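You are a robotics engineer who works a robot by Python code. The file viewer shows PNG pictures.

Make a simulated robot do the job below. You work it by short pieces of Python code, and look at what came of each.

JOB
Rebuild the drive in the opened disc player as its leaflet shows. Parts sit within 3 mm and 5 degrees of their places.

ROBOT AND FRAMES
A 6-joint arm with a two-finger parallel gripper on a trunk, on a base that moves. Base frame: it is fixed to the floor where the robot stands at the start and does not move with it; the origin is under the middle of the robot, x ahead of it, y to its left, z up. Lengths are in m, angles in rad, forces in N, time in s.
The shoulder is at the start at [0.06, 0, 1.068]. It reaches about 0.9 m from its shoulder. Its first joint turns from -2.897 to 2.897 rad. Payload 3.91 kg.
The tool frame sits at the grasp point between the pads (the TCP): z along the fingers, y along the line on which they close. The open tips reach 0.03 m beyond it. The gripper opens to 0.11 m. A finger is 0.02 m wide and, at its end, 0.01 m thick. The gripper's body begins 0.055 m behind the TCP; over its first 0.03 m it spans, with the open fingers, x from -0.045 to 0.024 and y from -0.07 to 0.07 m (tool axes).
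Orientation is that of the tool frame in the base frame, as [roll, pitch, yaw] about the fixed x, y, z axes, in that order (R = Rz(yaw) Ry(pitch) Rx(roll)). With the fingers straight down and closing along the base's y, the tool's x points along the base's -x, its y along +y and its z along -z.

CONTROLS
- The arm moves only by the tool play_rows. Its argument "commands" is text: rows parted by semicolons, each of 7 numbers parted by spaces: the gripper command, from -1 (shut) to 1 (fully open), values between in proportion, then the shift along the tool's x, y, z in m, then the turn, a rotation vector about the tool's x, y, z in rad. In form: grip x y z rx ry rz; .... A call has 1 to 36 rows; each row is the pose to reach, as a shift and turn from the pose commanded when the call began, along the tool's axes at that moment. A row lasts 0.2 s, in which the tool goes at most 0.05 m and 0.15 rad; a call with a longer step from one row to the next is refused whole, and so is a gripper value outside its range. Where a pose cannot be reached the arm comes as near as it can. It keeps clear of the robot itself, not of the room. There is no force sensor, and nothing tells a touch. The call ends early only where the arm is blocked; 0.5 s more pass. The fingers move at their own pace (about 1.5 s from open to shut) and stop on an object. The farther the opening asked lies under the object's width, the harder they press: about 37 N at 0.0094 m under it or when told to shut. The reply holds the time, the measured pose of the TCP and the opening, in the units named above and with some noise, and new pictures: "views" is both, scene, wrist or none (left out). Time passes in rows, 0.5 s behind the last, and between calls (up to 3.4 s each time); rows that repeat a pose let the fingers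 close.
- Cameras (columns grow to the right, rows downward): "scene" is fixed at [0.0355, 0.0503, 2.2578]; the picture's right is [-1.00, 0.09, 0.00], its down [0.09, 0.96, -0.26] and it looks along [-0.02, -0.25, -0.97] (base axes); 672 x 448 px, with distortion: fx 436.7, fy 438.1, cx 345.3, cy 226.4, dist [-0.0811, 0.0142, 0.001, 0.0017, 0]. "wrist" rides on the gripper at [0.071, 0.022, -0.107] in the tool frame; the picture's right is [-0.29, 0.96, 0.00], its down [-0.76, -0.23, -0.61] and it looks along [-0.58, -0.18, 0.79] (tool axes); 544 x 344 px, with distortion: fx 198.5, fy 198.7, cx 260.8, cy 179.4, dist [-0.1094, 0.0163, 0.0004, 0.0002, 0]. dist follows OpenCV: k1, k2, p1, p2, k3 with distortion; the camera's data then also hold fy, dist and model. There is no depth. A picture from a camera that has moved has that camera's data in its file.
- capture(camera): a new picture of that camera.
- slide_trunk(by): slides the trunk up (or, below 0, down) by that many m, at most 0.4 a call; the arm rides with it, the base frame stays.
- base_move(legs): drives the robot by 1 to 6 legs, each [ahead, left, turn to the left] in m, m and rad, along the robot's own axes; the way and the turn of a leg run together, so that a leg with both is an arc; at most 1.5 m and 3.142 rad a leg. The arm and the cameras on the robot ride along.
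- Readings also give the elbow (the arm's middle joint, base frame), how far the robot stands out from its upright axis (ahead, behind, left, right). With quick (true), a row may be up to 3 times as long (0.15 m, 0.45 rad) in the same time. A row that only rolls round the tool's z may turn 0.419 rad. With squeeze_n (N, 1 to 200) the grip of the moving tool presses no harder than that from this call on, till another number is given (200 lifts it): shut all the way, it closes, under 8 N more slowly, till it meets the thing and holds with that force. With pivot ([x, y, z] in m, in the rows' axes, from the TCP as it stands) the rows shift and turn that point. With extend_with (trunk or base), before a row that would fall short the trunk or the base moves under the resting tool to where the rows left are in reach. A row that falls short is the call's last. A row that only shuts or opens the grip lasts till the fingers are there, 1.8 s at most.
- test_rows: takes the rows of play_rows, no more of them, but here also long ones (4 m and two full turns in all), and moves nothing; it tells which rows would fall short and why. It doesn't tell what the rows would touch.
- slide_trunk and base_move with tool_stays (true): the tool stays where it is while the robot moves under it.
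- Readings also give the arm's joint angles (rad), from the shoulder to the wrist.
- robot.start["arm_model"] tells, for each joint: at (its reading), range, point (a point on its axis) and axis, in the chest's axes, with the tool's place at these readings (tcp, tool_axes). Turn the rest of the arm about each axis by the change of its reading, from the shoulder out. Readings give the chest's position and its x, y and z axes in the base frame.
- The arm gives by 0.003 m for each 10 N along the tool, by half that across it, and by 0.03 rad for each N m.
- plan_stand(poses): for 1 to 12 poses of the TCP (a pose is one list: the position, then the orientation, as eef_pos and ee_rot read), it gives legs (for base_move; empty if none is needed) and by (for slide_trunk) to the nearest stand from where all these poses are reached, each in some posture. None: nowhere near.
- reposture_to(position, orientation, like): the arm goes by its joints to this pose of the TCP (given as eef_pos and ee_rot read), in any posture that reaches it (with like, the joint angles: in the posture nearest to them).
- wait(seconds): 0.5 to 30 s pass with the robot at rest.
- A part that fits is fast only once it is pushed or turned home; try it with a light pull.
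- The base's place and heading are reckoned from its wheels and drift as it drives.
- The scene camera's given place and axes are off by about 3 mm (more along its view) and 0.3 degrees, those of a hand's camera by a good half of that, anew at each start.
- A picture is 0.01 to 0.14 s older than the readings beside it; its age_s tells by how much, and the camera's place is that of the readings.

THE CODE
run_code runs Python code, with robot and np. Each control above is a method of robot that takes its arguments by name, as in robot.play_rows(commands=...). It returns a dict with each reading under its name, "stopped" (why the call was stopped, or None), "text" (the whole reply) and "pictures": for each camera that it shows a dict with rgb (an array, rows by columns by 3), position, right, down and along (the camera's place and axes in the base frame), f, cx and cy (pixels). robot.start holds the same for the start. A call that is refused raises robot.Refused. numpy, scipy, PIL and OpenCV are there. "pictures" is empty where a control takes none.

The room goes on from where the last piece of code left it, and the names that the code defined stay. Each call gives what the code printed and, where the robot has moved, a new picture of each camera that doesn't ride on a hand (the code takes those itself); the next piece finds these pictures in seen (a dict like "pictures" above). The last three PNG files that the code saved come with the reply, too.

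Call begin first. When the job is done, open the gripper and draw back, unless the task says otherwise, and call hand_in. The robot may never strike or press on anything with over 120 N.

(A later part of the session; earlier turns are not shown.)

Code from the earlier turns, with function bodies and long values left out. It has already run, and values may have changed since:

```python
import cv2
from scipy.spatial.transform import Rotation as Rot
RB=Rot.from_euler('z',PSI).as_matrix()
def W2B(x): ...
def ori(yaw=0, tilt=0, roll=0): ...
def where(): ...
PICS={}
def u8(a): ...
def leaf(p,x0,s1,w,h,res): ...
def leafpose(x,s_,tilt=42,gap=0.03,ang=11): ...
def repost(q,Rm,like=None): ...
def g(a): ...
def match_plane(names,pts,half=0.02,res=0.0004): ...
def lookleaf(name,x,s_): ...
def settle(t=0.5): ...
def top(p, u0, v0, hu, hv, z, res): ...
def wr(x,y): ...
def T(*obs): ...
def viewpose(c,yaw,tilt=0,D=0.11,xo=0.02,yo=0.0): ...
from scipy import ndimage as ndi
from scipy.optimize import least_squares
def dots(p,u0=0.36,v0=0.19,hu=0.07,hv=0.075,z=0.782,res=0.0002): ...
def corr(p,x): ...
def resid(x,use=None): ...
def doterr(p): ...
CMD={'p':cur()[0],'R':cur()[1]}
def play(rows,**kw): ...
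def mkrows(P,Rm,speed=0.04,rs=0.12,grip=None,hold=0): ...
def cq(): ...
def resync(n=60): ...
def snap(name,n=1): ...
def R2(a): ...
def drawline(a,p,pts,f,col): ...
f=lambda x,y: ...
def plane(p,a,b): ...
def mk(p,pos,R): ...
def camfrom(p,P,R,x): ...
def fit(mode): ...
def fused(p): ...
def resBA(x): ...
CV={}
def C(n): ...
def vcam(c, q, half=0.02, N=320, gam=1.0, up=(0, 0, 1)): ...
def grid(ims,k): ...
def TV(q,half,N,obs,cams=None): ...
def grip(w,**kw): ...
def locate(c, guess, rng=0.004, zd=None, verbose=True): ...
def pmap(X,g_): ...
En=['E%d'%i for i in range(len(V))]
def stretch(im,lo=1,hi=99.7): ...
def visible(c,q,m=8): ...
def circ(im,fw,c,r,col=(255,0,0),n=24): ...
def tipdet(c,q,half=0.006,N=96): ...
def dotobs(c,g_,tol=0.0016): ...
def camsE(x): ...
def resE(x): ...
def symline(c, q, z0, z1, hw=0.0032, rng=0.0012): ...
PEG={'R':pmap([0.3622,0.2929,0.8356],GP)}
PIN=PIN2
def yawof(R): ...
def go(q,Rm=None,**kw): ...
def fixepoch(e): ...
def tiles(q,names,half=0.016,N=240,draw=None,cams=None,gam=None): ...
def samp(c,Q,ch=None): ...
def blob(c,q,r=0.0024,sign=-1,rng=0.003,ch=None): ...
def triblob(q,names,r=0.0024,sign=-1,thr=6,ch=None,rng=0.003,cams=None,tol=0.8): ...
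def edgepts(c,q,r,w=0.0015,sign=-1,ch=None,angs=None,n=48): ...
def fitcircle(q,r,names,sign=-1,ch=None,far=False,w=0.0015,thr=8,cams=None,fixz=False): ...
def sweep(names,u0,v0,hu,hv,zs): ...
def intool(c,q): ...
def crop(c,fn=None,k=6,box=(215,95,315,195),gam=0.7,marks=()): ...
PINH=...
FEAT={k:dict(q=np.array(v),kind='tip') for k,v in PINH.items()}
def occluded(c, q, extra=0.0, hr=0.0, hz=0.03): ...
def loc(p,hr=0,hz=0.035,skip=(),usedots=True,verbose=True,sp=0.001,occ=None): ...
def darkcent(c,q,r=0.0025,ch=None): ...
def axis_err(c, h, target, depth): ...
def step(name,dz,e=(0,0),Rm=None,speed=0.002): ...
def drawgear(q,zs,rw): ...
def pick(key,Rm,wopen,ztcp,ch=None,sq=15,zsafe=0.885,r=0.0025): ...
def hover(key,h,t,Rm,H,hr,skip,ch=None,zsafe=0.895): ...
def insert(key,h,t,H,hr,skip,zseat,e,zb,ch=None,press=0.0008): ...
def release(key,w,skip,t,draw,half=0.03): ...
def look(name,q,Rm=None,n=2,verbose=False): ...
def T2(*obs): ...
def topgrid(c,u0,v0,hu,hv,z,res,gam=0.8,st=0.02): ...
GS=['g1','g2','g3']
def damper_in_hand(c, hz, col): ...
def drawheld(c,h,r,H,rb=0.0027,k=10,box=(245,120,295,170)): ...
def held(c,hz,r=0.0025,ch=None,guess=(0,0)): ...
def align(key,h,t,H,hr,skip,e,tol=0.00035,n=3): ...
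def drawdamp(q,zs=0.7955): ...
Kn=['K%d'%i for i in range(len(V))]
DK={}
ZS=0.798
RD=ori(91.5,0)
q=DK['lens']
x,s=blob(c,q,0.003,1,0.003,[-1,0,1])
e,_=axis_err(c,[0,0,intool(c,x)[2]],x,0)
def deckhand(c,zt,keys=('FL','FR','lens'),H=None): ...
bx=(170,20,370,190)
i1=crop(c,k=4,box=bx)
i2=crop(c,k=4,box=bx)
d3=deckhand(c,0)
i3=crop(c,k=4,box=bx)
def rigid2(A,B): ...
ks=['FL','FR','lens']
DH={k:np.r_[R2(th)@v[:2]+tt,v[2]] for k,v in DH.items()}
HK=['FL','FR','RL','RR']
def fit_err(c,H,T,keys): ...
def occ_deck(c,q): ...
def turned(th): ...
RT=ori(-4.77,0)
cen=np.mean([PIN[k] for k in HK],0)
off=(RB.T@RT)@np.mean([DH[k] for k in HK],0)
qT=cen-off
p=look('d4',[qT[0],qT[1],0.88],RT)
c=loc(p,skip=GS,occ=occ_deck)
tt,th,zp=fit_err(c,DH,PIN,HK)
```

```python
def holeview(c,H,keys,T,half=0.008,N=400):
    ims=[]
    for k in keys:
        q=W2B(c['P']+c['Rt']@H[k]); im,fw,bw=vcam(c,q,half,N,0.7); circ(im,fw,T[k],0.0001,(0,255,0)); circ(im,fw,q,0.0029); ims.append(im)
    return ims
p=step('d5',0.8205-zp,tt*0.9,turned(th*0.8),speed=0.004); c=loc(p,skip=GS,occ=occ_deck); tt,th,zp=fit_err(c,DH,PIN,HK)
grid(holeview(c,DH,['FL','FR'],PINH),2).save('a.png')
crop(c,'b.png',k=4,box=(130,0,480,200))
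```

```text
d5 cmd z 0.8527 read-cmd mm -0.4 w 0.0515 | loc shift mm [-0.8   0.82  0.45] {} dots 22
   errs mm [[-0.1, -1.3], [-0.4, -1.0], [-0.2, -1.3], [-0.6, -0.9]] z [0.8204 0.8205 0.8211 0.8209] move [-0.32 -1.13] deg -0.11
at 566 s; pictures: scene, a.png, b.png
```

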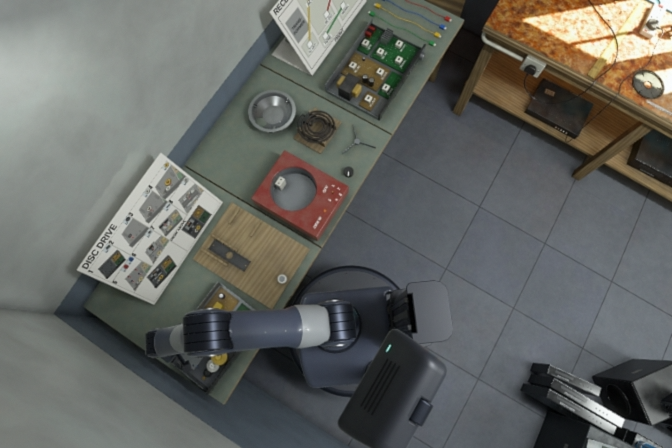

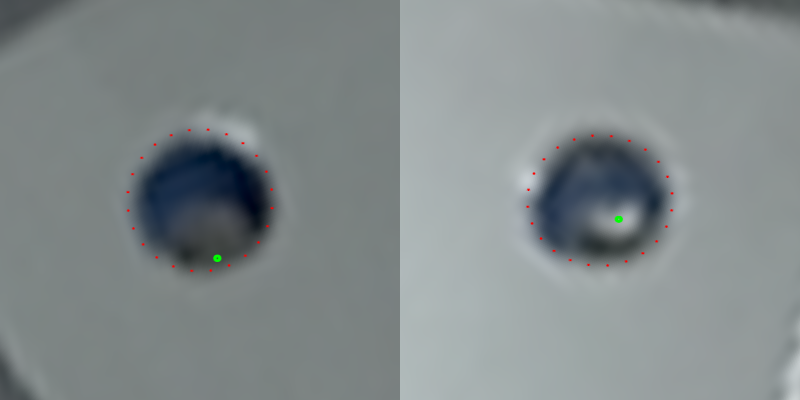

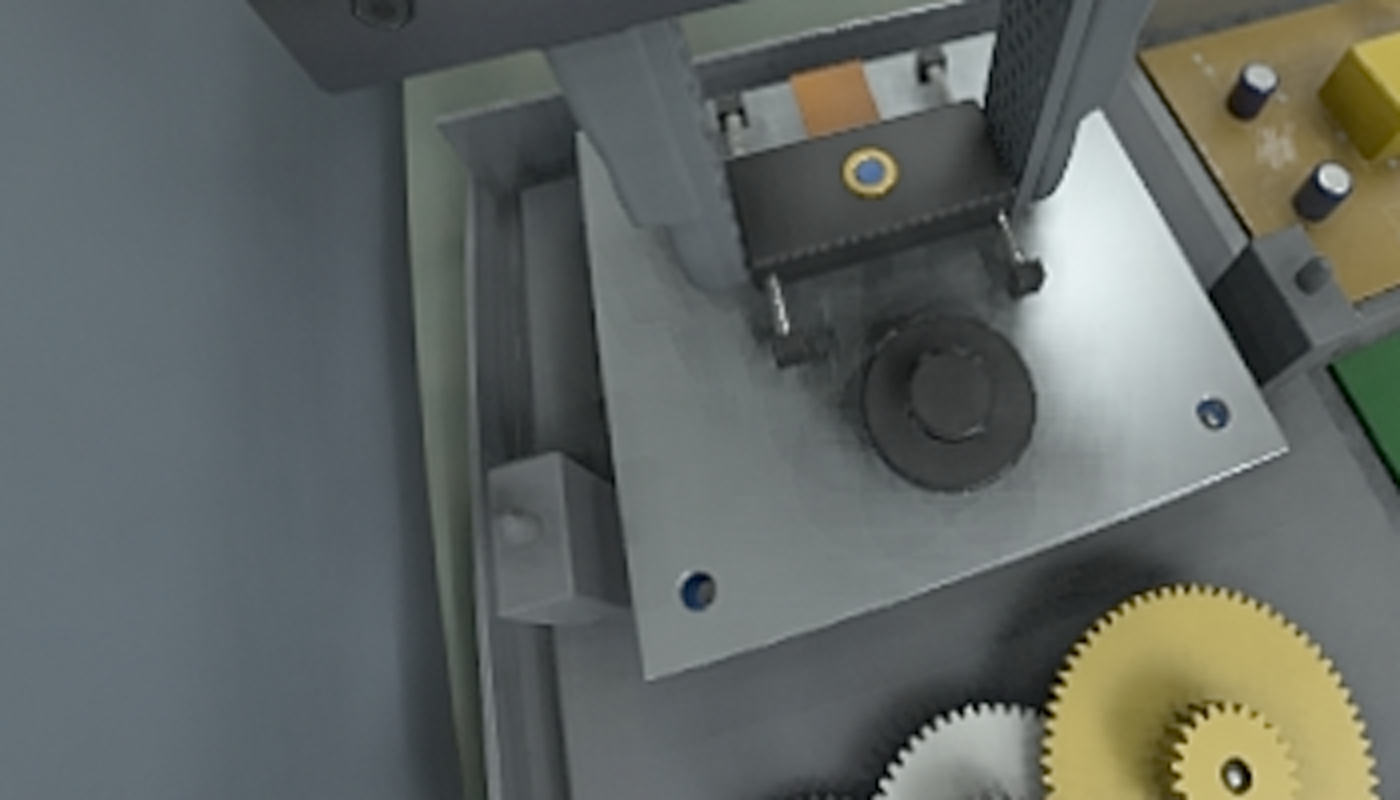

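```python
ims=[]
p=step('d6',-0.001,tt*0.6,turned(th*0.7)); c=loc(p,skip=GS,occ=occ_deck); tt,th,zp=fit_err(c,DH,PIN,HK); ims+=holeview(c,DH,['FL','FR'],PINH,N=300)
if np.linalg.norm(tt)<0.0008:
    p=step('d7',0.8148-zp,tt*0.6,turned(th*0.5),speed=0.0012); c=loc(p,skip=GS,occ=occ_deck); tt,th,zp=fit_err(c,DH,PIN,HK); deckhand(c,0); ims+=holeview(c,DH,['FL','FR'],PINH,N=300)
grid(ims,4).save('a.png')
```

```text
d6 cmd z 0.8517 read-cmd mm 0.1 w 0.0515 | loc shift mm [-0.55  0.63  0.22] {} dots 23
   errs mm [[-0.3, -0.5], [-0.6, -0.2], [-0.4, -0.5], [-0.8, -0.1]] z [0.8193 0.8194 0.82   0.8198] move [-0.51 -0.35] deg -0.11
d7 cmd z 0.8469 read-cmd mm 0.5 w 0.0515 | loc shift mm [-0.54  0.63  0.27] {} dots 23
   errs mm [[0.2, 0.2], [-0.1, 0.5], [0.2, 0.2], [-0.3, 0.5]] z [0.8146 0.8147 0.8153 0.8152] move [-0.01  0.3 ] deg -0.14
   FL [0.0571 0.0446 0.0326] 18.6   FR [ 0.0569 -0.0449  0.0324] 29.8   lens [ 0.0004 -0.0001  0.019 ] 80.9
at 569 s; pictures: scene, a.png
```

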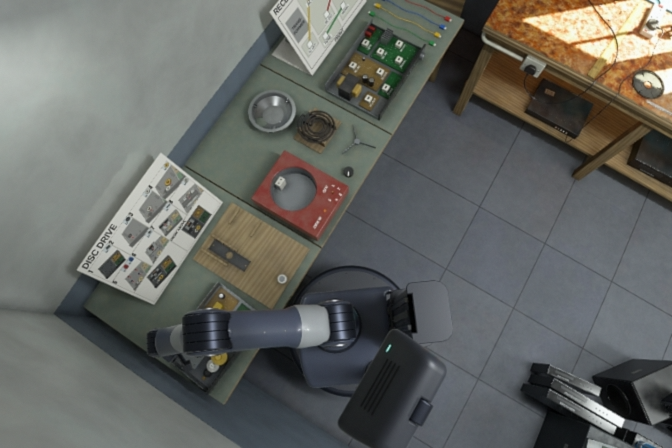

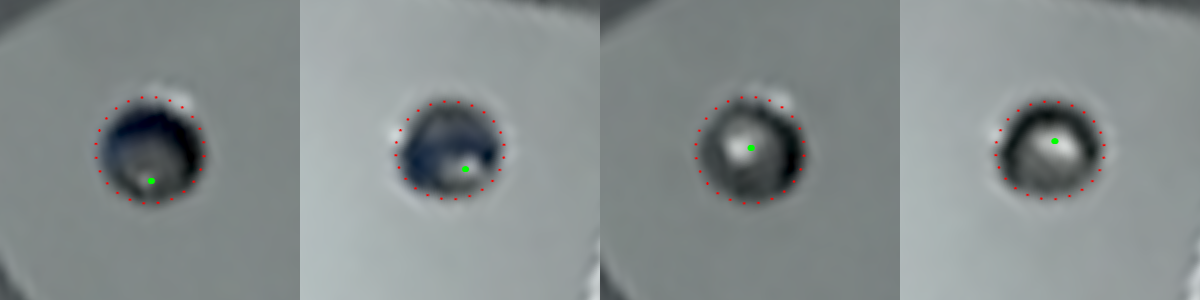

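```python
p=step('d8',0.8105-zp,speed=0.0015); c=loc(p,skip=GS,occ=occ_deck); tt,th,zp=fit_err(c,DH,PIN,HK)
p=step('d9',-0.0025,speed=0.001); c=loc(p,skip=GS,occ=occ_deck); tt,th,zp=fit_err(c,DH,PIN,HK); deckhand(c,0)
print(grip(0.060)); go(cq()+[0,0,0.016],speed=0.004,log=False); go(cq()+[0,0,0.03],log=False); grip(0.11,squeeze_n=200)
V=[([0.42,0.325,0.885],-4.8,0),([0.39,0.325,0.885],-4.8,0),([0.40,0.29,0.885],-50,0),([0.39,0.32,0.885],45,0),([0.40,0.33,0.88],90,0),([0.40,0.28,0.89],90,25),([0.39,0.33,0.88],135,0),([0.39,0.33,0.88],178,0)]
Mn=['M%d'%i for i in range(len(V))]
for n,(q,yaw,tilt) in zip(Mn,V): CV[n]=loc(look(n,q,ori(yaw,tilt),2),skip=GS)
go([0.39,0.30,0.90],ori(90,0))
grid(tiles([0.40,0.33,0.81],['M0','M3','M4','M5','M6','M7'],0.085,560,gam=0.7),3).save('a.png')
print('lens',end=' '); L=triblob([0.426,0.3278,0.823],Mn,r=0.003,sign=1,ch=[-1,0,1],rng=0.004)
SP,_=fitcircle([0.3838,0.3312,0.822],0.0138,Mn,+1,far=True,w=0.002)
```

```text
d8 cmd z 0.8424 read-cmd mm -0.8 w 0.0515 | loc shift mm [0.14 0.39 0.77] {'FL': 0.3, 'FR': 0.4} dots 23
   errs mm [[-0.5, -0.0], [-0.7, 0.3], [-0.6, 0.1], [-0.9, 0.5]] z [0.8103 0.8104 0.811  0.8108] move [-0.67  0.21] deg -0.05
d9 cmd z 0.8399 read-cmd mm 1.4 w 0.0515 | loc shift mm [ 0.21 -0.39  0.57] {'FL': 0.4, 'FR': 0.6} dots 0
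   errs mm [[-0.5, 0.3], [-0.6, 0.6], [-0.5, 0.5], [-0.8, 0.9]] z [0.8085 0.8087 0.8089 0.8088] move [-0.59  0.6 ] deg 0.02
   FL [0.0579 0.0427 0.0326] 9.6   FR [ 0.0569 -0.0445  0.0324] 23.7   lens [ 0.0004 -0.0001  0.019 ] 82.8
0.06
loc shift mm [-1.08  0.58  0.46] {'FL': 0.5, 'FR': 0.2, 'RR': 1.4, 'RL': 0.4} dots 22
loc shift mm [-0.17  0.71 -0.01] {'FL': 0.6, 'RR': 1.2, 'RL': 2.7, 'brass': 0.1} dots 21
loc shift mm [-0.37 -0.32  0.36] {'FL': 0.1, 'FR': 0.0, 'RR': 5.3, 'RL': 0.1} dots 20
loc shift mm [0.03 0.44 0.17] {'FL': 0.3, 'FR': 0.5, 'RR': 0.5} dots 12
loc shift mm [-0.42  0.52 -0.24] {'FL': 0.4, 'FR': 0.3, 'RR': 0.3, 'RL': 0.9} dots 0
loc shift mm [0.08 0.54 0.25] {'FL': 0.2, 'FR': 0.2, 'RR': 0.1, 'RL': 0.4} dots 0
loc shift mm [-0.81  0.46 -0.3 ] {'FL': 0.2, 'FR': 0.1, 'RR': 0.2, 'RL': 0.4} dots 12
loc shift mm [-1.19  0.5  -0.21] {'FL': 0.3, 'FR': 0.4, 'RR': 0.1, 'RL': 0.4, 'brass': 0.2} dots 15
lens [0.4263 0.3273 0.8228] 8 rms 0.25
circle [0.3838 0.3309 0.8223] r 0.0137 239 mad 0.20
at 597 s; pictures: scene, a.png
```

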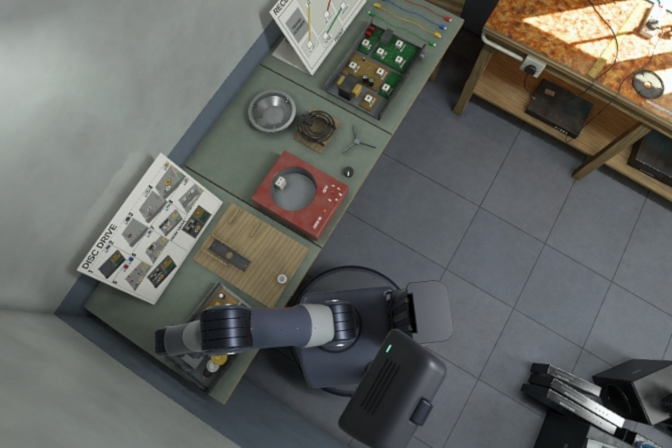

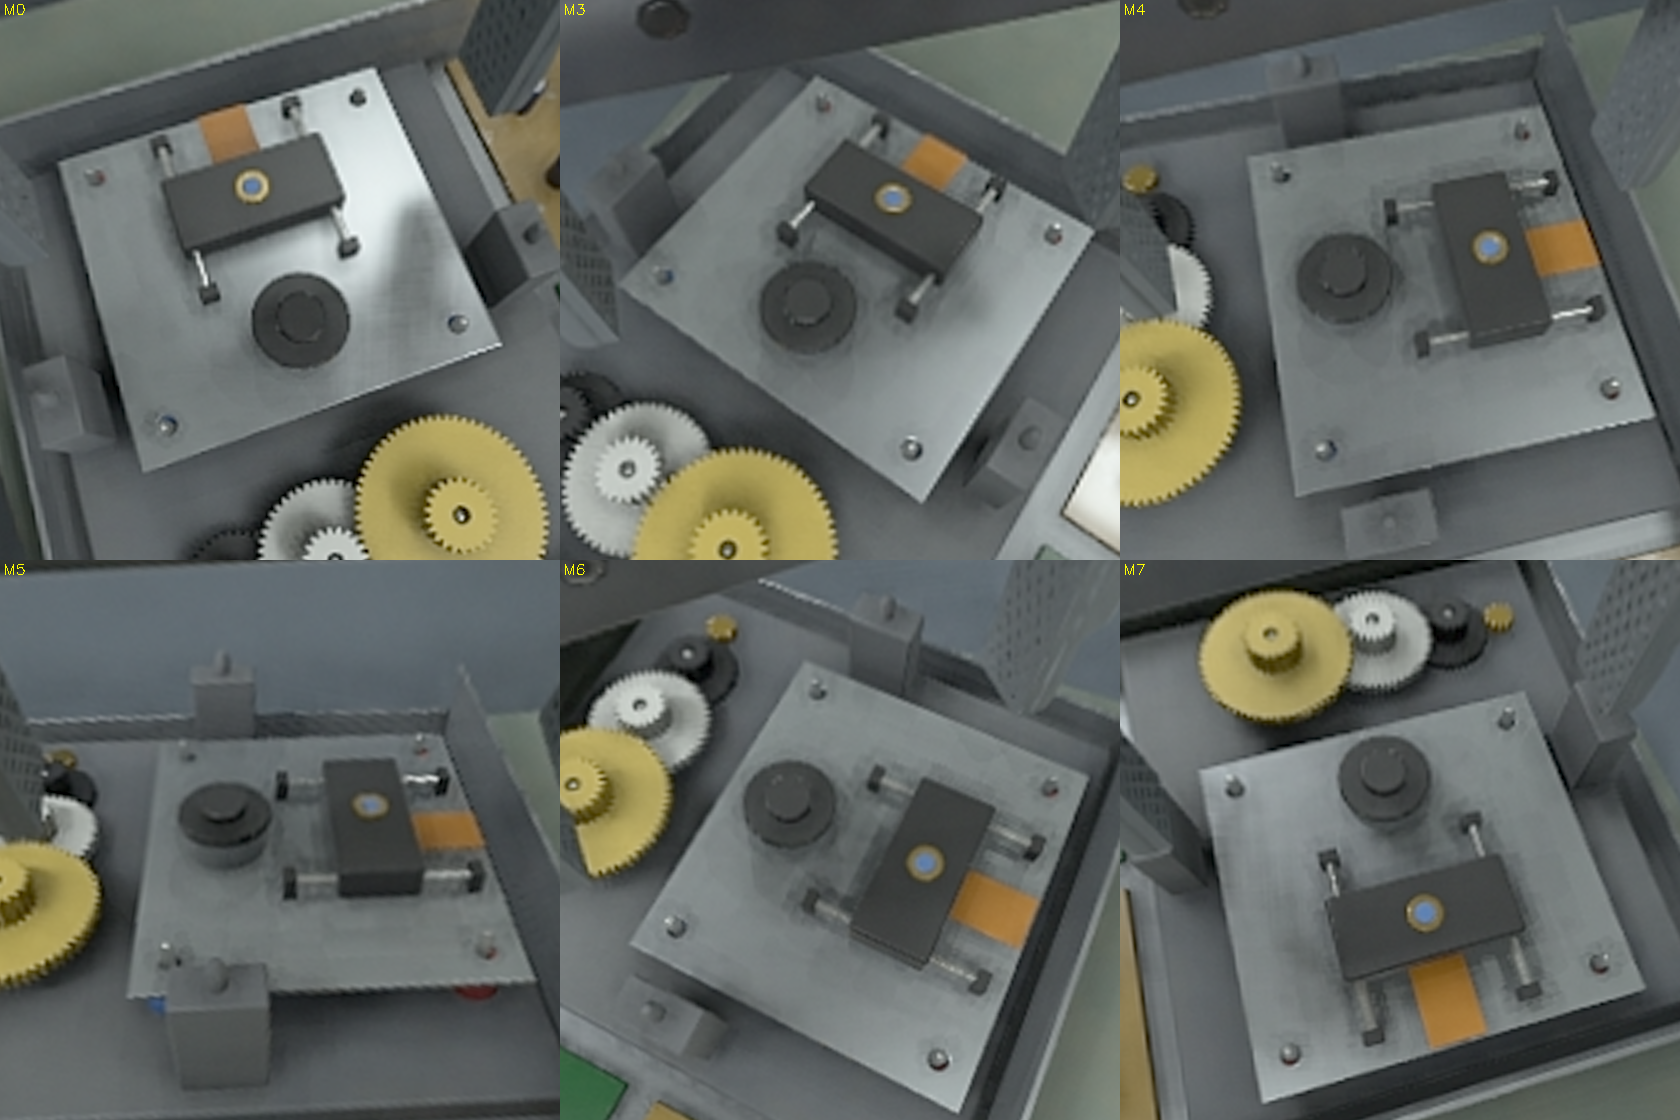

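```python
def lf(n,x0,s1,w,h,res,gam=0.6): return u8(255*np.clip(leaf(PICS[n],x0,s1,w,h,res)/255,0,1)**gam)
a=lf('T78',0.318,0.165,0.08,0.05,0.0001,1.0); b=lf('T78',0.218,0.17,0.056,0.035,0.00007); c_=lf('TB',0.056,0.09,0.064,0.04,0.00008,0.5); d_=lf('T78',0.285,0.186,0.024,0.015,0.00003)
grid([cv2.resize(x,(800,500)) for x in (a,b,c_,d_)],2).save('a.png')
grid(tiles([0.485,0.022,0.79],['H2','H4','H11','H12','H13','H15'],0.085,560,gam=0.7),3).save('b.png')
```

```text
at 597 s; pictures: a.png, b.png
```

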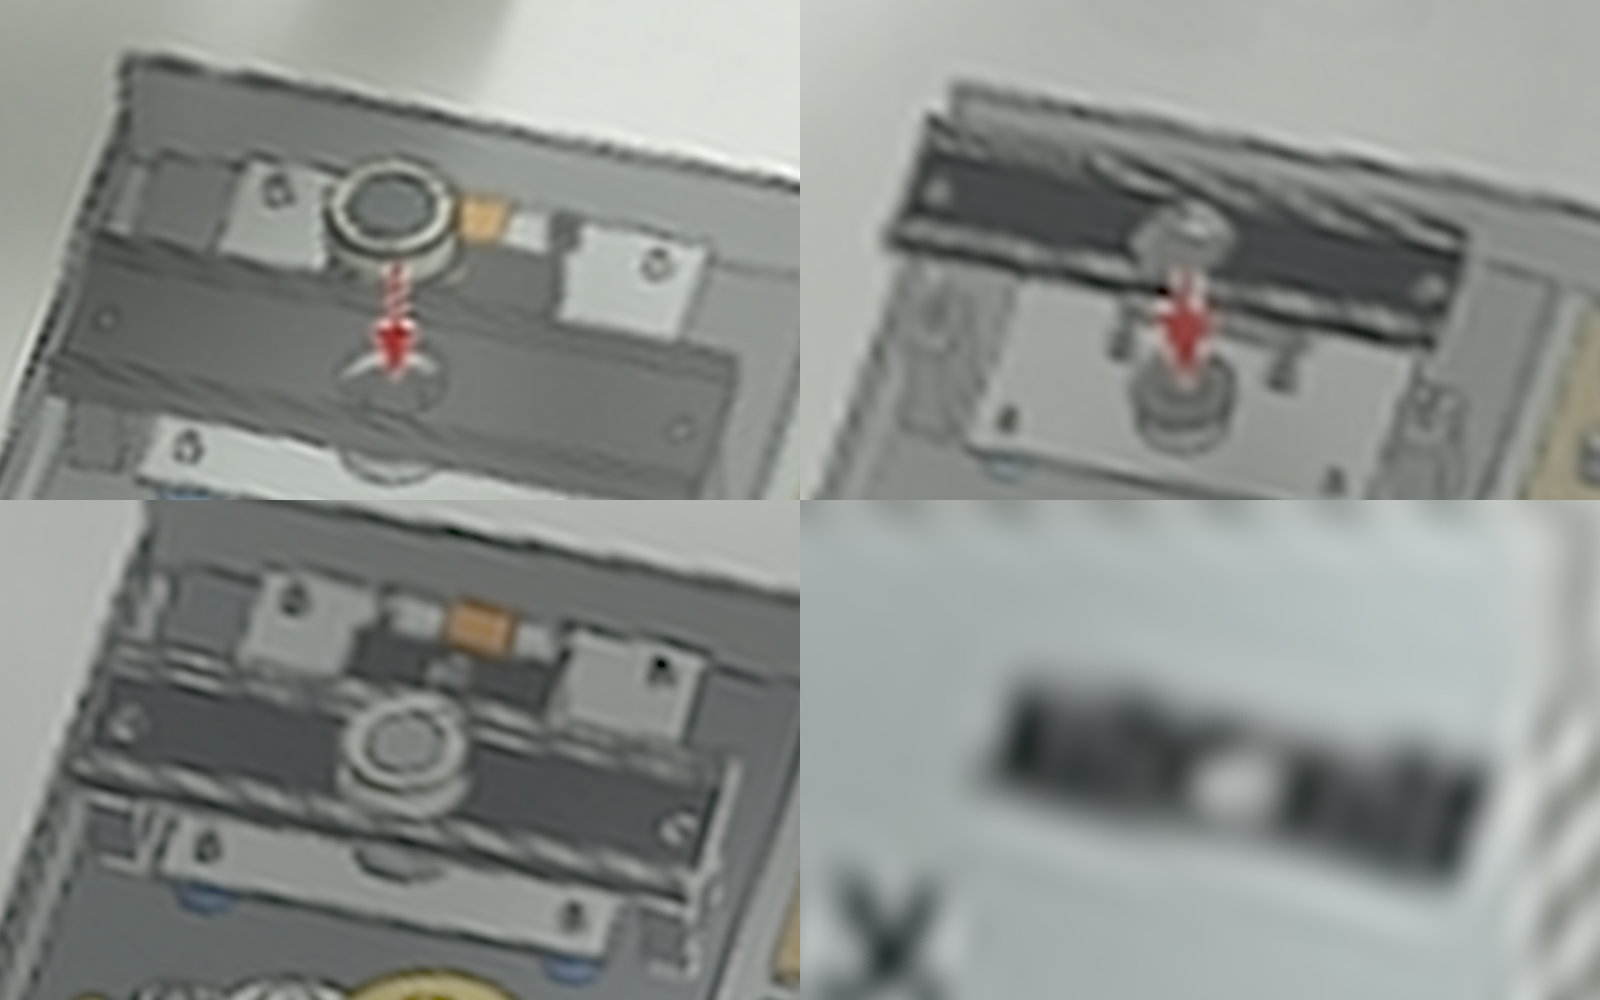

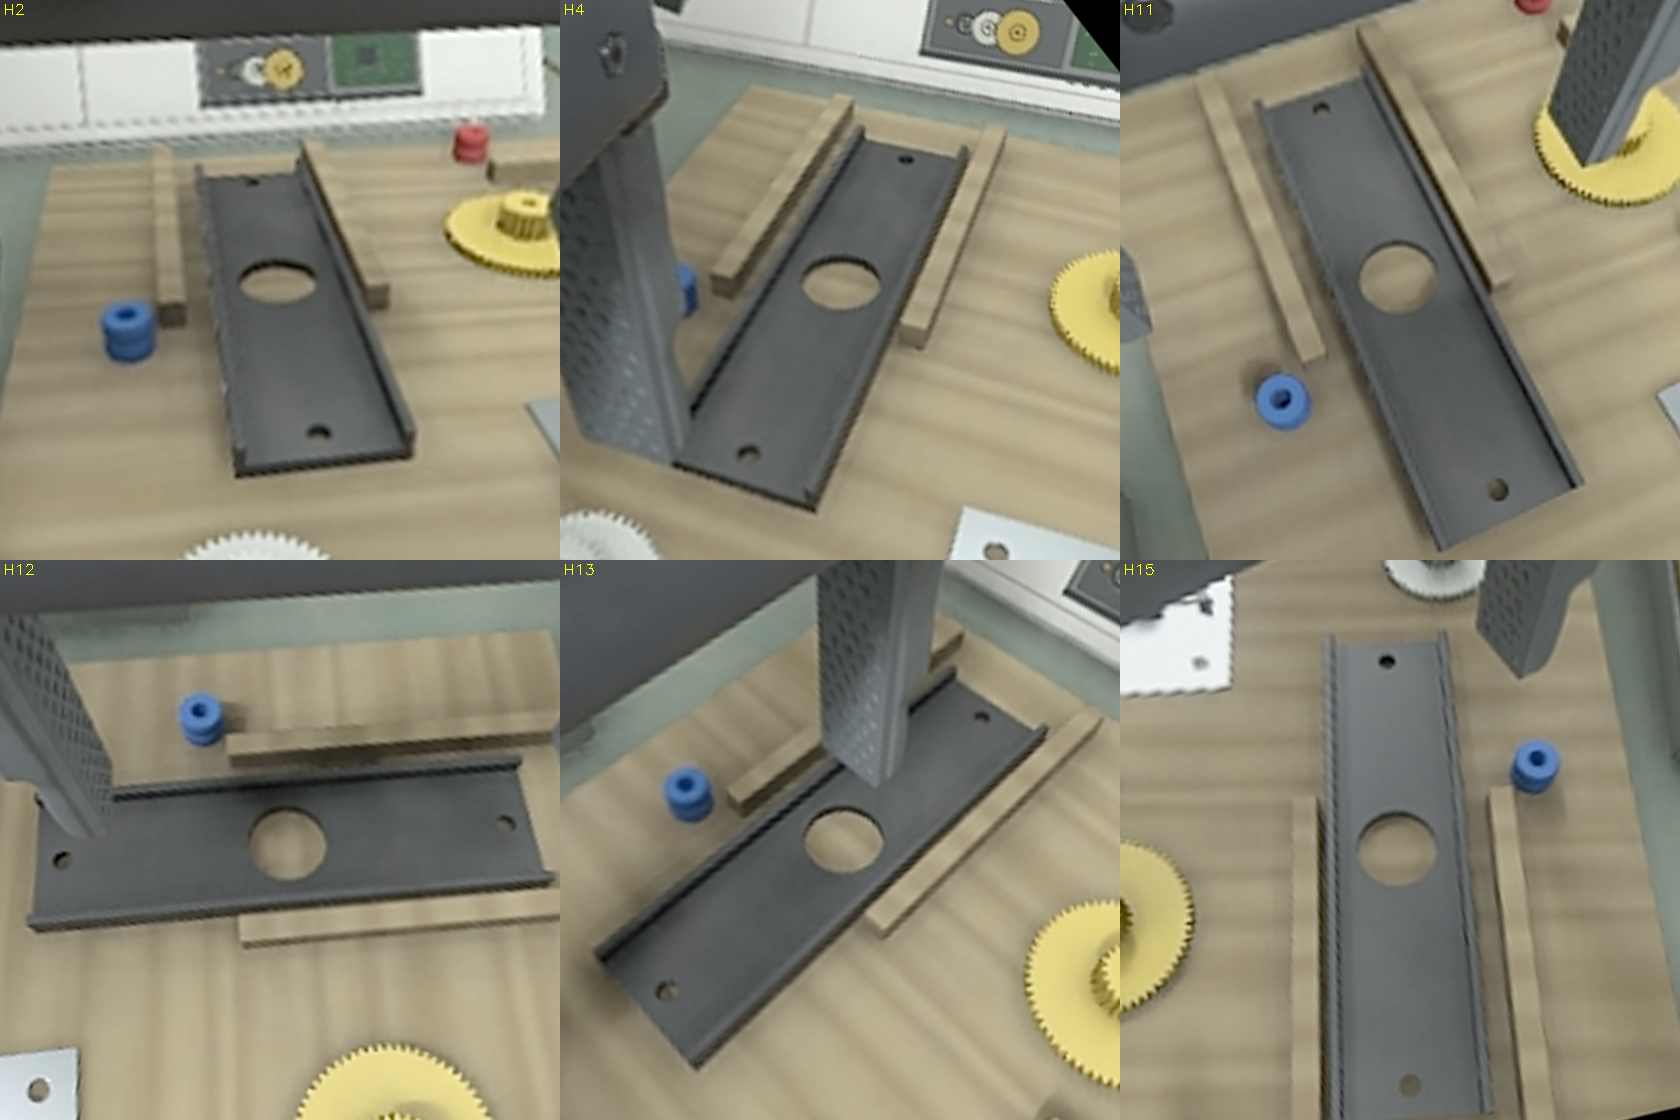

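```python
PY=np.radians(-4.77); ex=np.array([np.cos(PY),np.sin(PY),0]); ey=np.array([-np.sin(PY),np.cos(PY),0]); ez=np.array([0,0,1.])
def lineedge(c,A,d,n,L,w=0.0015,sign=0,ch=None):
    # edge offset along n of the segment through A along d
    t=np.arange(-w,w+1e-9,0.0001); s=np.linspace(-L,L,15)
    pr=samp(c,A+s[:,None,None]*d+t[None,:,None]*n,ch).mean(0); gr=ndi.gaussian_filter1d(pr,3,order=1,mode='nearest'); gr=abs(gr) if sign==0 else sign*gr
    i=gr.argmax(); return t[i],gr[i]*10,0<i<len(t)-1
def fitrect(q,ex,ey,a,b,names,thr=3,w=0.0015,sides=(0,1,2,3),farly=False):
    q=np.array(q,float)
    for it in range(3):
        obs=[]
        for n in names:
            c=CV[n]; o=W2B(c['position'])
            for si,(nn,dd,hh,LL) in enumerate([(ex,ey,a,b),(-ex,ey,a,b),(ey,ex,b,a),(-ey,ex,b,a)]):
                A=q+nn*hh
                if si not in sides or not visible(c,A) or occluded(dict(c,**dict(zip(('P','Rt'),(C(n)['P'],C(n)['Rt'])))),A): continue
                if farly and (o-A)@nn>0: continue
                t,s,ok=lineedge(c,A,dd,nn,LL*0.7,w)
                if ok and s>thr: obs.append((o,A+nn*t-o,nn,si//2))
        def f(x): return np.array([((o+d*(x[2]-o[2])/d[2]-x[:3])@nn-x[3+k])*1e3 for o,d,nn,k in obs])
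        s_=least_squares(f,[*q,a,b],x_scale=1e-3,loss='cauchy',f_scale=0.25); q=s_.x[:3]; a,b=s_.x[3:]
    print('rect',s_.x,len(obs),'mad %.2f'%np.median(abs(s_.fun))); return q
PEG['R']=fitrect([0.3779,0.2642,0.829],ex,ey,0.011,0.006,En+Mn)
PEG['L']=fitrect([0.389,0.3982,0.829],ex,ey,0.011,0.006,En+Mn)
d=PEG['L']-PEG['R']; print(np.linalg.norm(d),np.degrees(np.arctan2(d[1],d[0])),(PEG['L']+PEG['R'])/2,SP, np.mean([PIN[k] for k in HK],0)-ex*0.0266)
ims=[]
for k,nn in [('R',['E3','E7','E9','E11','M4','M5']),('L',['E1','E2','E3','E5','E12','M5'])]:
    q=PEG[k]; ims+=tiles(q,nn,half=0.014,N=260,draw=lambda im,fw:(circ(im,fw,q,0.0024),circ(im,fw,q+[0,0,0.008],0.0001)))
grid(ims,6).save('a.png')
go([0.47,0.05,0.89],ori(90,0))
V=[([0.485,0.03,0.86],90,0),([0.46,0.02,0.86],135,0),([0.51,0.02,0.86],135,0),([0.52,0.02,0.86],0,0),([0.48,0.02,0.86],0,0),([0.485,0.01,0.86],-90,0),([0.47,0.02,0.86],-140,0),([0.47,0.02,0.86],-45,0)]
Nn=['N%d'%i for i in range(len(V))]
for n,(q,yaw,tilt) in zip(Nn,V): look(n,q,ori(yaw,tilt),2); CV[n]=C(n)
BG={}
for k,q,r_ in [('near',[0.4185,0.0225,0.787],0.0027),('far',[0.5515,0.0225,0.787],0.0027)]:
    print(k,end=' '); BG[k]=triblob(q,Nn+['H11','H12','H13','H15','H16'],r=r_,sign=1,ch=[1,0,-1],thr=3)
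BG['mid'],rr=fitcircle([0.485,0.0225,0.787],0.012,Nn,-1,ch=[1,0,-1],thr=4)
d=BG['far']-BG['near']; print(np.linalg.norm(d),np.degrees(np.arctan2(d[1],d[0])))
grid([topgrid(CV[n],0.485,0.022,0.09,0.045,0.7875,0.00025,st=0.01) for n in ['N0','N2','N4','N5']],4).save('b.png')
```

```text
rect [0.3773 0.2638 0.8292 0.0106 0.0057] 78 mad 0.12
rect [0.3885 0.3987 0.8289 0.0109 0.0059] 46 mad 0.17
0.135355540108172 85.25341393645321 [0.3829 0.3312 0.829 ] [0.3838 0.3309 0.8223] [0.3834 0.3314 0.8163]
near [0.4189 0.0216 0.788 ] 11 rms 0.52
far [0.5543 0.0218 0.7878] 11 rms 0.47
circle [0.4865 0.0219 0.7872] r 0.0116 384 mad 0.27
0.13545164266388504 0.08242978359661633
at 622 s; pictures: scene, a.png, b.png
```

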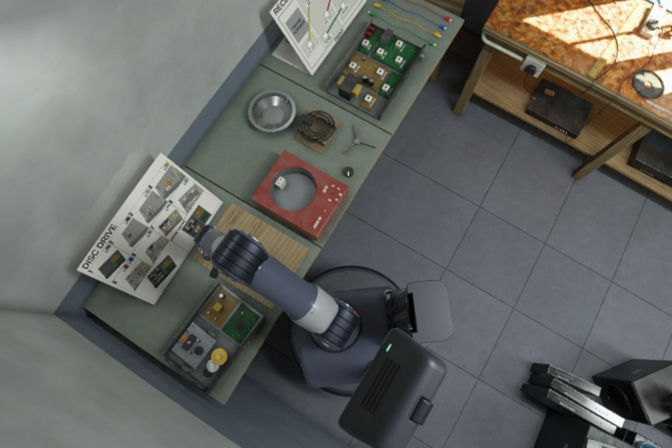

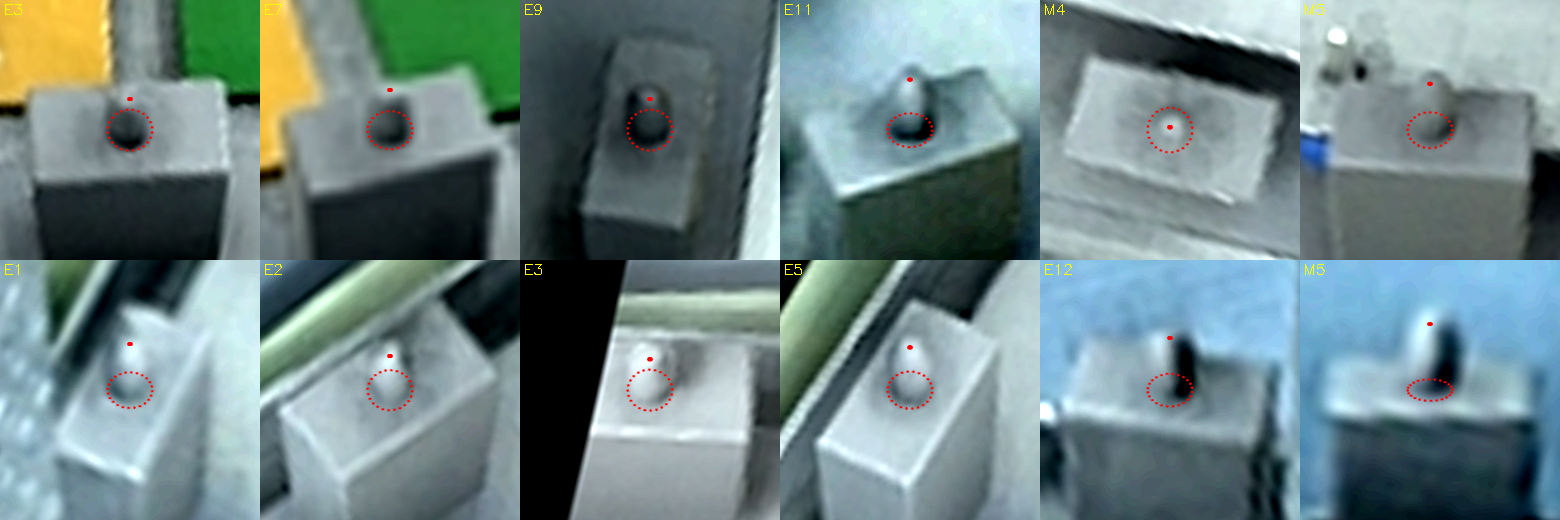

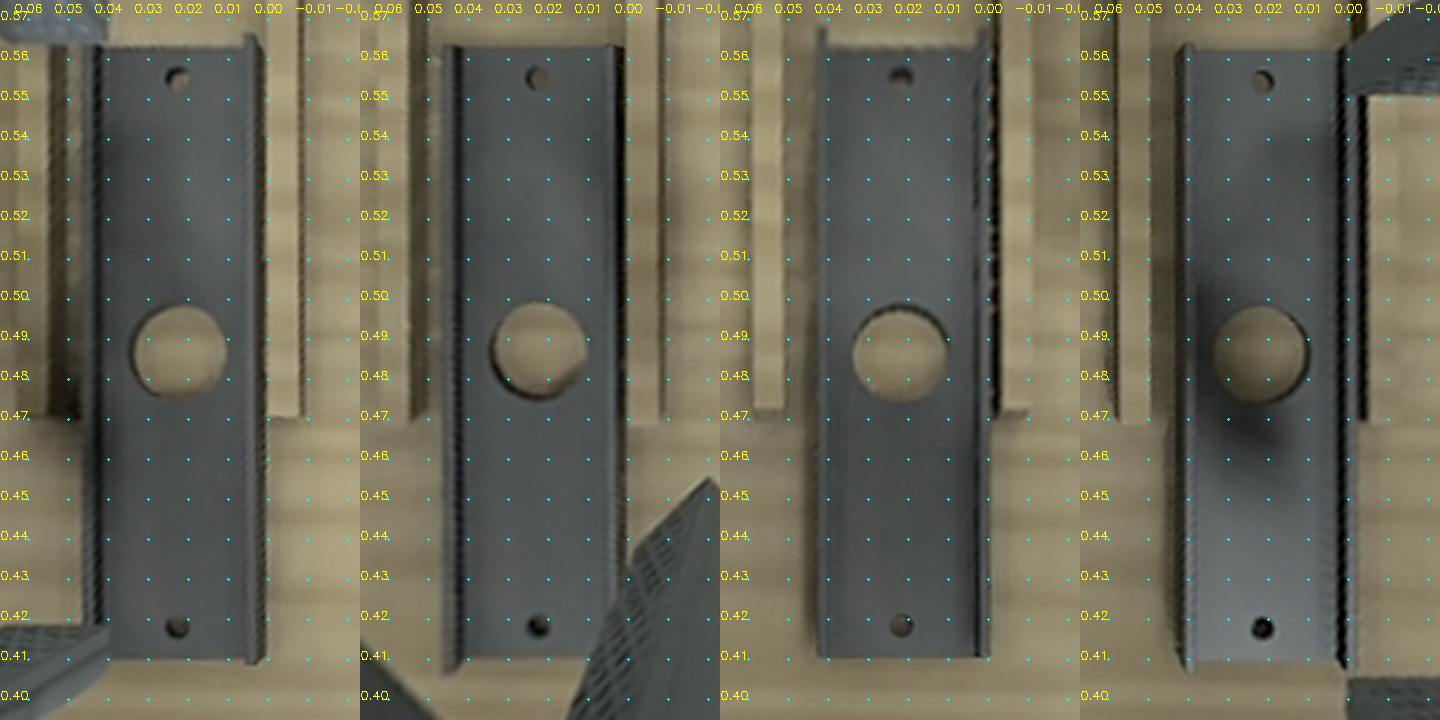

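```python
RBG=ori(0.08,0); qg=np.array([0.4555,0.0217])
BG['near'][2]=BG['far'][2]=BG['mid'][2]=0.788
go([*qg,0.86],RBG); grip(0.054)
def bridge_meas(c,H,sign=1,ch=[1,0,-1],edges=True):
    out={}
    g_=W2B(c['P']+c['Rt']@H['near']); x,s=blob(c,g_,0.0027,sign,0.002,ch); out['near']=intool(c,x)
    print('   near',out['near'],round(float(s),1),end='')
    # far half of the big hole's rim is unambiguous on the near side only; use whole visible rim
    g_=W2B(c['P']+c['Rt']@H['mid']); x,s=blob(c,g_,0.0116,sign,0.002,ch); out['mid']=intool(c,x); print(' mid',out['mid'],round(float(s),1))
    return out
p=look('br0',[*qg,0.832],RBG); c=C(p); BH={k:intool(c,v) for k,v in BG.items()}; print({k:v.round(4) for k,v in BH.items()}); m=bridge_meas(c,BH)
e=(W2B(c['Rt']@(m['near']-BH['near'])))[:2]+qg-W2B(c['P'])[:2]; print(e*1e3)
go([*(cq()[:2]+0.7*e),0.8165],RBG,speed=0.004); settle()
c=C(snap('br1',2)); BH={k:intool(c,v) for k,v in BG.items()}; print({k:v.round(4) for k,v in BH.items()}); bridge_meas(c,BH)
bx=(190,30,350,200); i1=crop(c,k=4,box=bx)
print('w',grip(0,squeeze_n=35)); c=C(snap('br2',2)); b2=bridge_meas(c,BH); i2=crop(c,k=4,box=bx)
go(cq()+[0,0,0.014],speed=0.002,log=False); settle(); c=C(snap('br3',2)); b3=bridge_meas(c,BH); i3=crop(c,k=4,box=bx)
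grid([i1,i2,i3],3).save('a.png')
```

```text
{'near': array([0.0363, 0.0002, 0.0441]), 'far': array([-0.0992,  0.    ,  0.0442]), 'mid': array([-0.0314,  0.0003,  0.0442])}
   near [0.0362 0.0007 0.0441] 10.1 mid [-0.0312  0.0006  0.0442] 33.7
[0.4691 0.4994]
{'near': array([ 0.0371, -0.0005,  0.0283]), 'far': array([-0.0984, -0.0007,  0.0284]), 'mid': array([-0.0306, -0.0005,  0.0284])}
   near [ 0.0374 -0.0003  0.0283] 10.4 mid [-0.03   -0.0004  0.0284] 33.3
w 0.0411
   near [0.0372 0.0003 0.0283] 9.5 mid [-0.0298  0.0003  0.0284] 29.2
   near [0.0375 0.0001 0.0283] 10.2 mid [-0.0299  0.0005  0.0284] 15.0
at 633 s; pictures: scene, a.png
```

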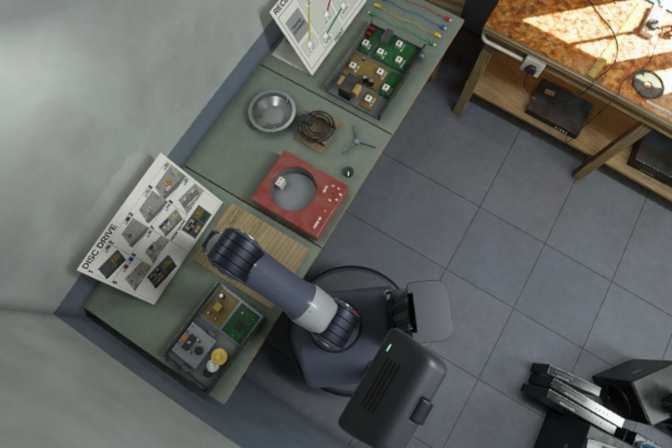

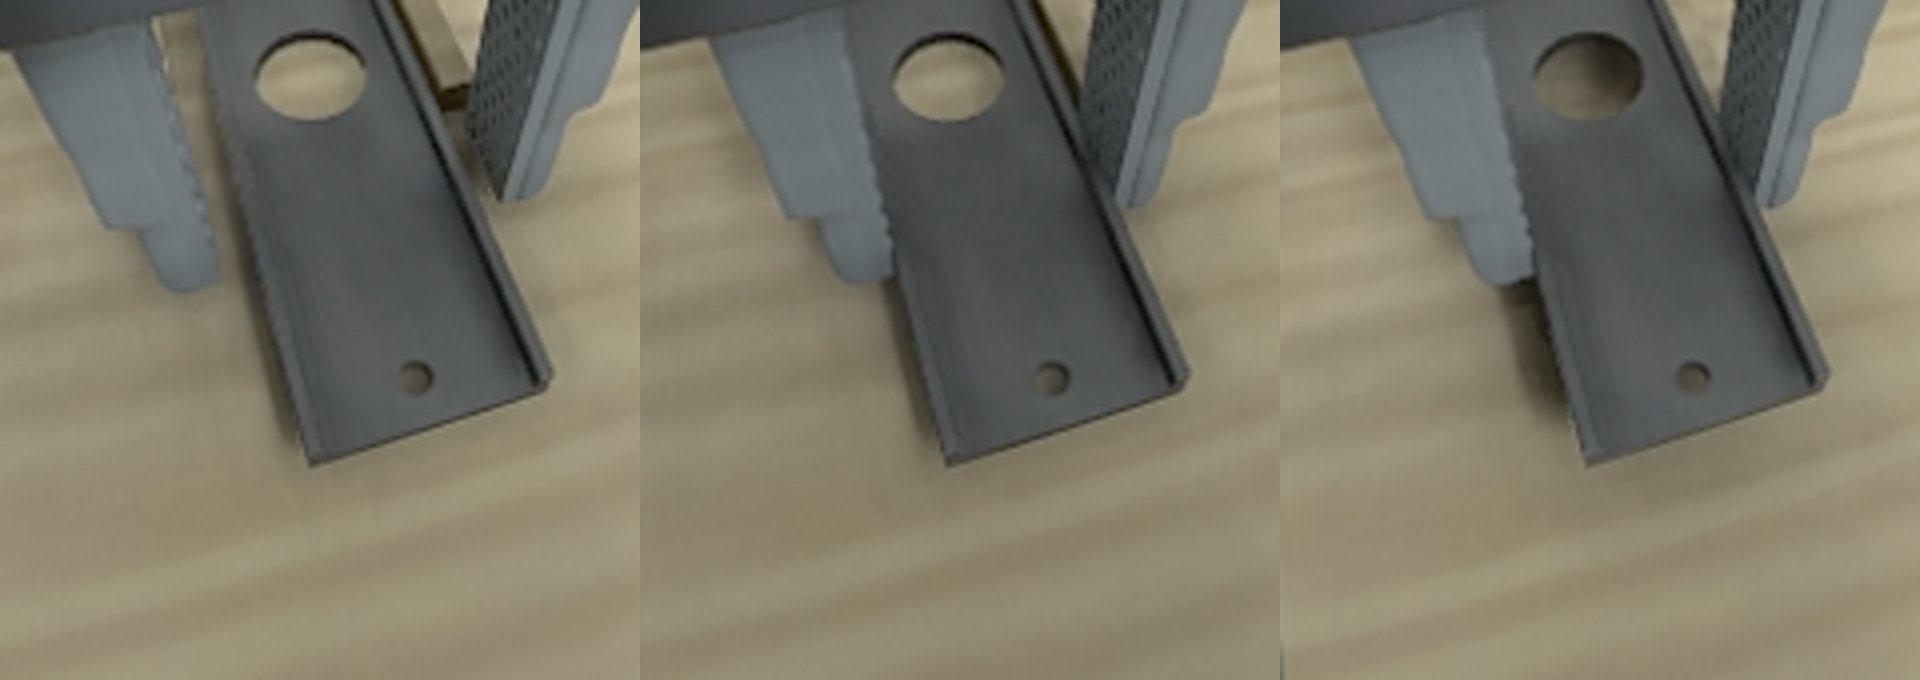

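```python
BH={'R':np.array([0.0372,0.0001,0.0283]),'L':np.array([0.0372-0.1354,0.0001,0.0284]),'mid':np.array([-0.0305,0.0001,0.0284])}; BH['near']=BH['R']
def occ_br(c,q):
    o=c['Rt'].T@(c['position']-c['P']); x=intool(c,q); y=o+(x-o)*(0.026-o[2])/(x[2]-o[2])
    return x[2]>0.02 and -0.115<y[0]<0.052 and abs(y[1])<0.028
go([cq()[0],cq()[1],0.905],speed=0.015,log=False)
go([0.41,0.15,0.905],ori(50,0),speed=0.025,rs=0.08,log=False)
RT=ori(85.25,0); cen=(PEG['L']+PEG['R'])/2; qT=cen-(RB.T@RT)@BH['mid']; print(qT)
go([qT[0],qT[1],0.905],RT,speed=0.025,rs=0.08,log=False)
p=look('br4',[qT[0],qT[1],0.885],RT); c=loc(p,skip=GS,occ=occ_br); tt,th,zp=fit_err(c,BH,PEG,['R','L'])
p=step('br5',0.8435-zp,tt*0.7,turned(th*0.7),speed=0.003); c=loc(p,skip=GS,occ=occ_br); tt,th,zp=fit_err(c,BH,PEG,['R','L'])
PT={k:v+[0,0,0.009] for k,v in PEG.items()}
grid(holeview(c,BH,['R'],PT),1).save('a.png')
crop(c,'b.png',k=4,box=(130,0,420,200),marks=[f['q'] for f in FEAT.values()]+[SP+[0,0,0.003]])
```

```text
[0.3805 0.3008 0.8574]
loc shift mm [-0.4   0.63 -0.02] {} dots 9
   errs mm [[0.2, -0.9], [-0.2, -0.9]] z [0.8567 0.8566] move [ 0.11 -0.87] deg 0.20
br5 cmd z 0.8718 read-cmd mm -0.6 w 0.0411 | loc shift mm [-0.56  0.41  0.1 ] {'RR': 0.3} dots 9
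   errs mm [[0.2, 0.2], [0.8, 0.1]] z [0.8436 0.8431] move [0.39 0.18] deg -0.24
at 643 s; pictures: scene, a.png, b.png
```

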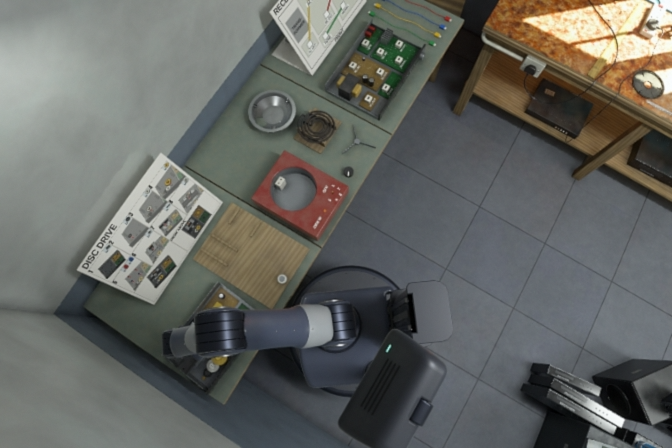

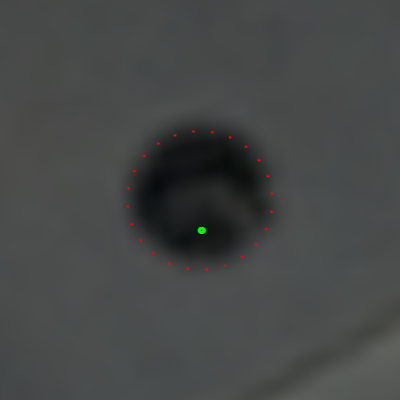

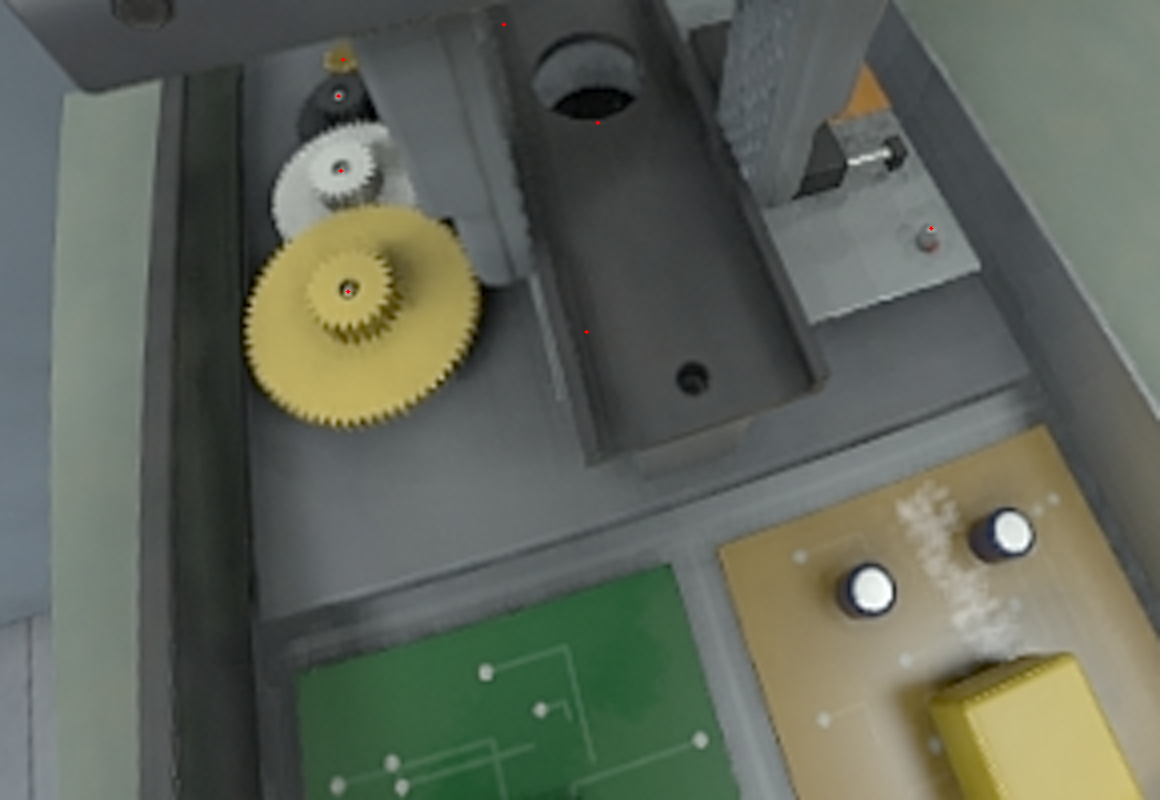

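```python
YB,_=fitcircle([*PIN['g3'][:2],0.8076],0.0258,['M1','M3','M6','M7','yellowR'],-1,ch=[.5,.5,-1])
FEAT['yel']=dict(q=triblob([*PIN['g3'][:2],0.8186],Mn+['yellowR'],r=0.0026,thr=4,ch=[.5,.5,-1]),kind='blob',r=0.0026,sign=-1,ch=[.5,.5,-1],thr=4,rng=0.002)
c=loc(PICS['br5'],skip=GS,occ=occ_br); tt,th,zp=fit_err(c,BH,PEG,['R','L'])
p=step('br6',-0.001,tt*0.6,turned(th*0.5)); c=loc(p,skip=GS,occ=occ_br); tt,th,zp=fit_err(c,BH,PEG,['R','L'])
ims=holeview(c,BH,['R'],PT)
grid(ims,1).save('a.png')
```

```text
circle [0.3201 0.3141 0.8082] r 0.0260 223 mad 0.18
[0.3201 0.3142 0.8187] 9 rms 0.24
loc shift mm [-0.56  0.42  0.15] {'RR': 0.3, 'yel': 0.1} dots 9
   errs mm [[0.2, 0.2], [0.8, 0.1]] z [0.8436 0.8432] move [0.38 0.17] deg -0.23
br6 cmd z 0.8708 read-cmd mm -0.3 w 0.0411 | loc shift mm [-0.42  0.38  0.09] {'RR': 0.4, 'yel': 0.1} dots 9
   errs mm [[-0.2, 0.0], [0.3, -0.1]] z [0.8426 0.8423] move [-0.05 -0.01] deg -0.23
at 644 s; pictures: scene, a.png
```

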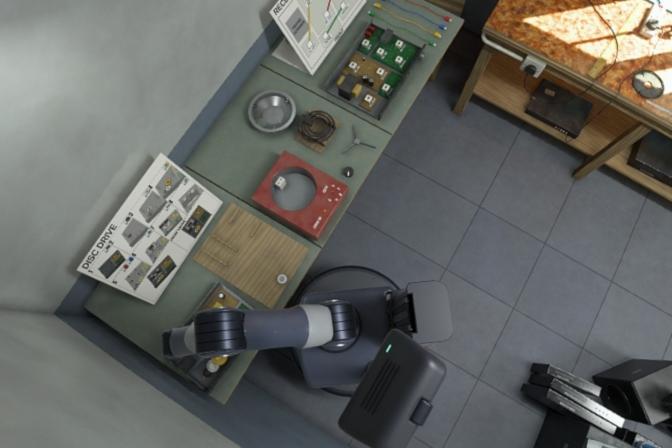

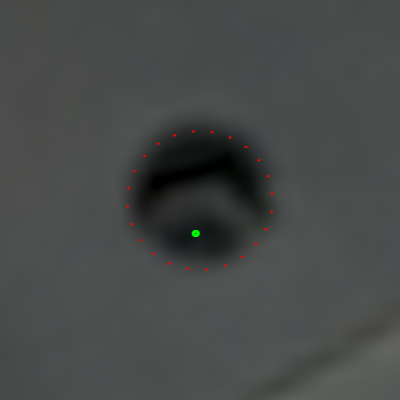

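```python
ref=PICS['br6']
def cmpheld(p): 
    c=C(p); return crop(c,k=6,box=(225,90,325,200),gam=0.5)
ims=[cmpheld(ref)]
p=step('br7',-0.0055,(0,0),turned(th*0.3),speed=0.0012); c=loc(p,skip=GS,occ=occ_br); tt,th,zp=fit_err(c,BH,PEG,['R','L']); ims.append(cmpheld(p)); where()
grid(ims,2).save('a.png'); grid(holeview(c,BH,['R'],PT),1).save('b.png')
```

```text
br7 cmd z 0.8653 read-cmd mm -1.3 w 0.0411 | loc shift mm [-0.55  0.76  0.19] {'RR': 0.9, 'yel': 0.2} dots 9
   errs mm [[0.3, -0.2], [0.0, -0.2]] z [0.8369 0.8365] move [ 0.21 -0.21] deg 0.10
tcp [0.3807 0.3001 0.8639] zax [ 0.0004 -0.002  -1.    ] yaw 85.14 w 0.0411 j [-0.045, 0.773, 0.0, 1.676, -0.003, 0.691, -0.808] t 646.1
at 646 s; pictures: scene, a.png, b.png
```

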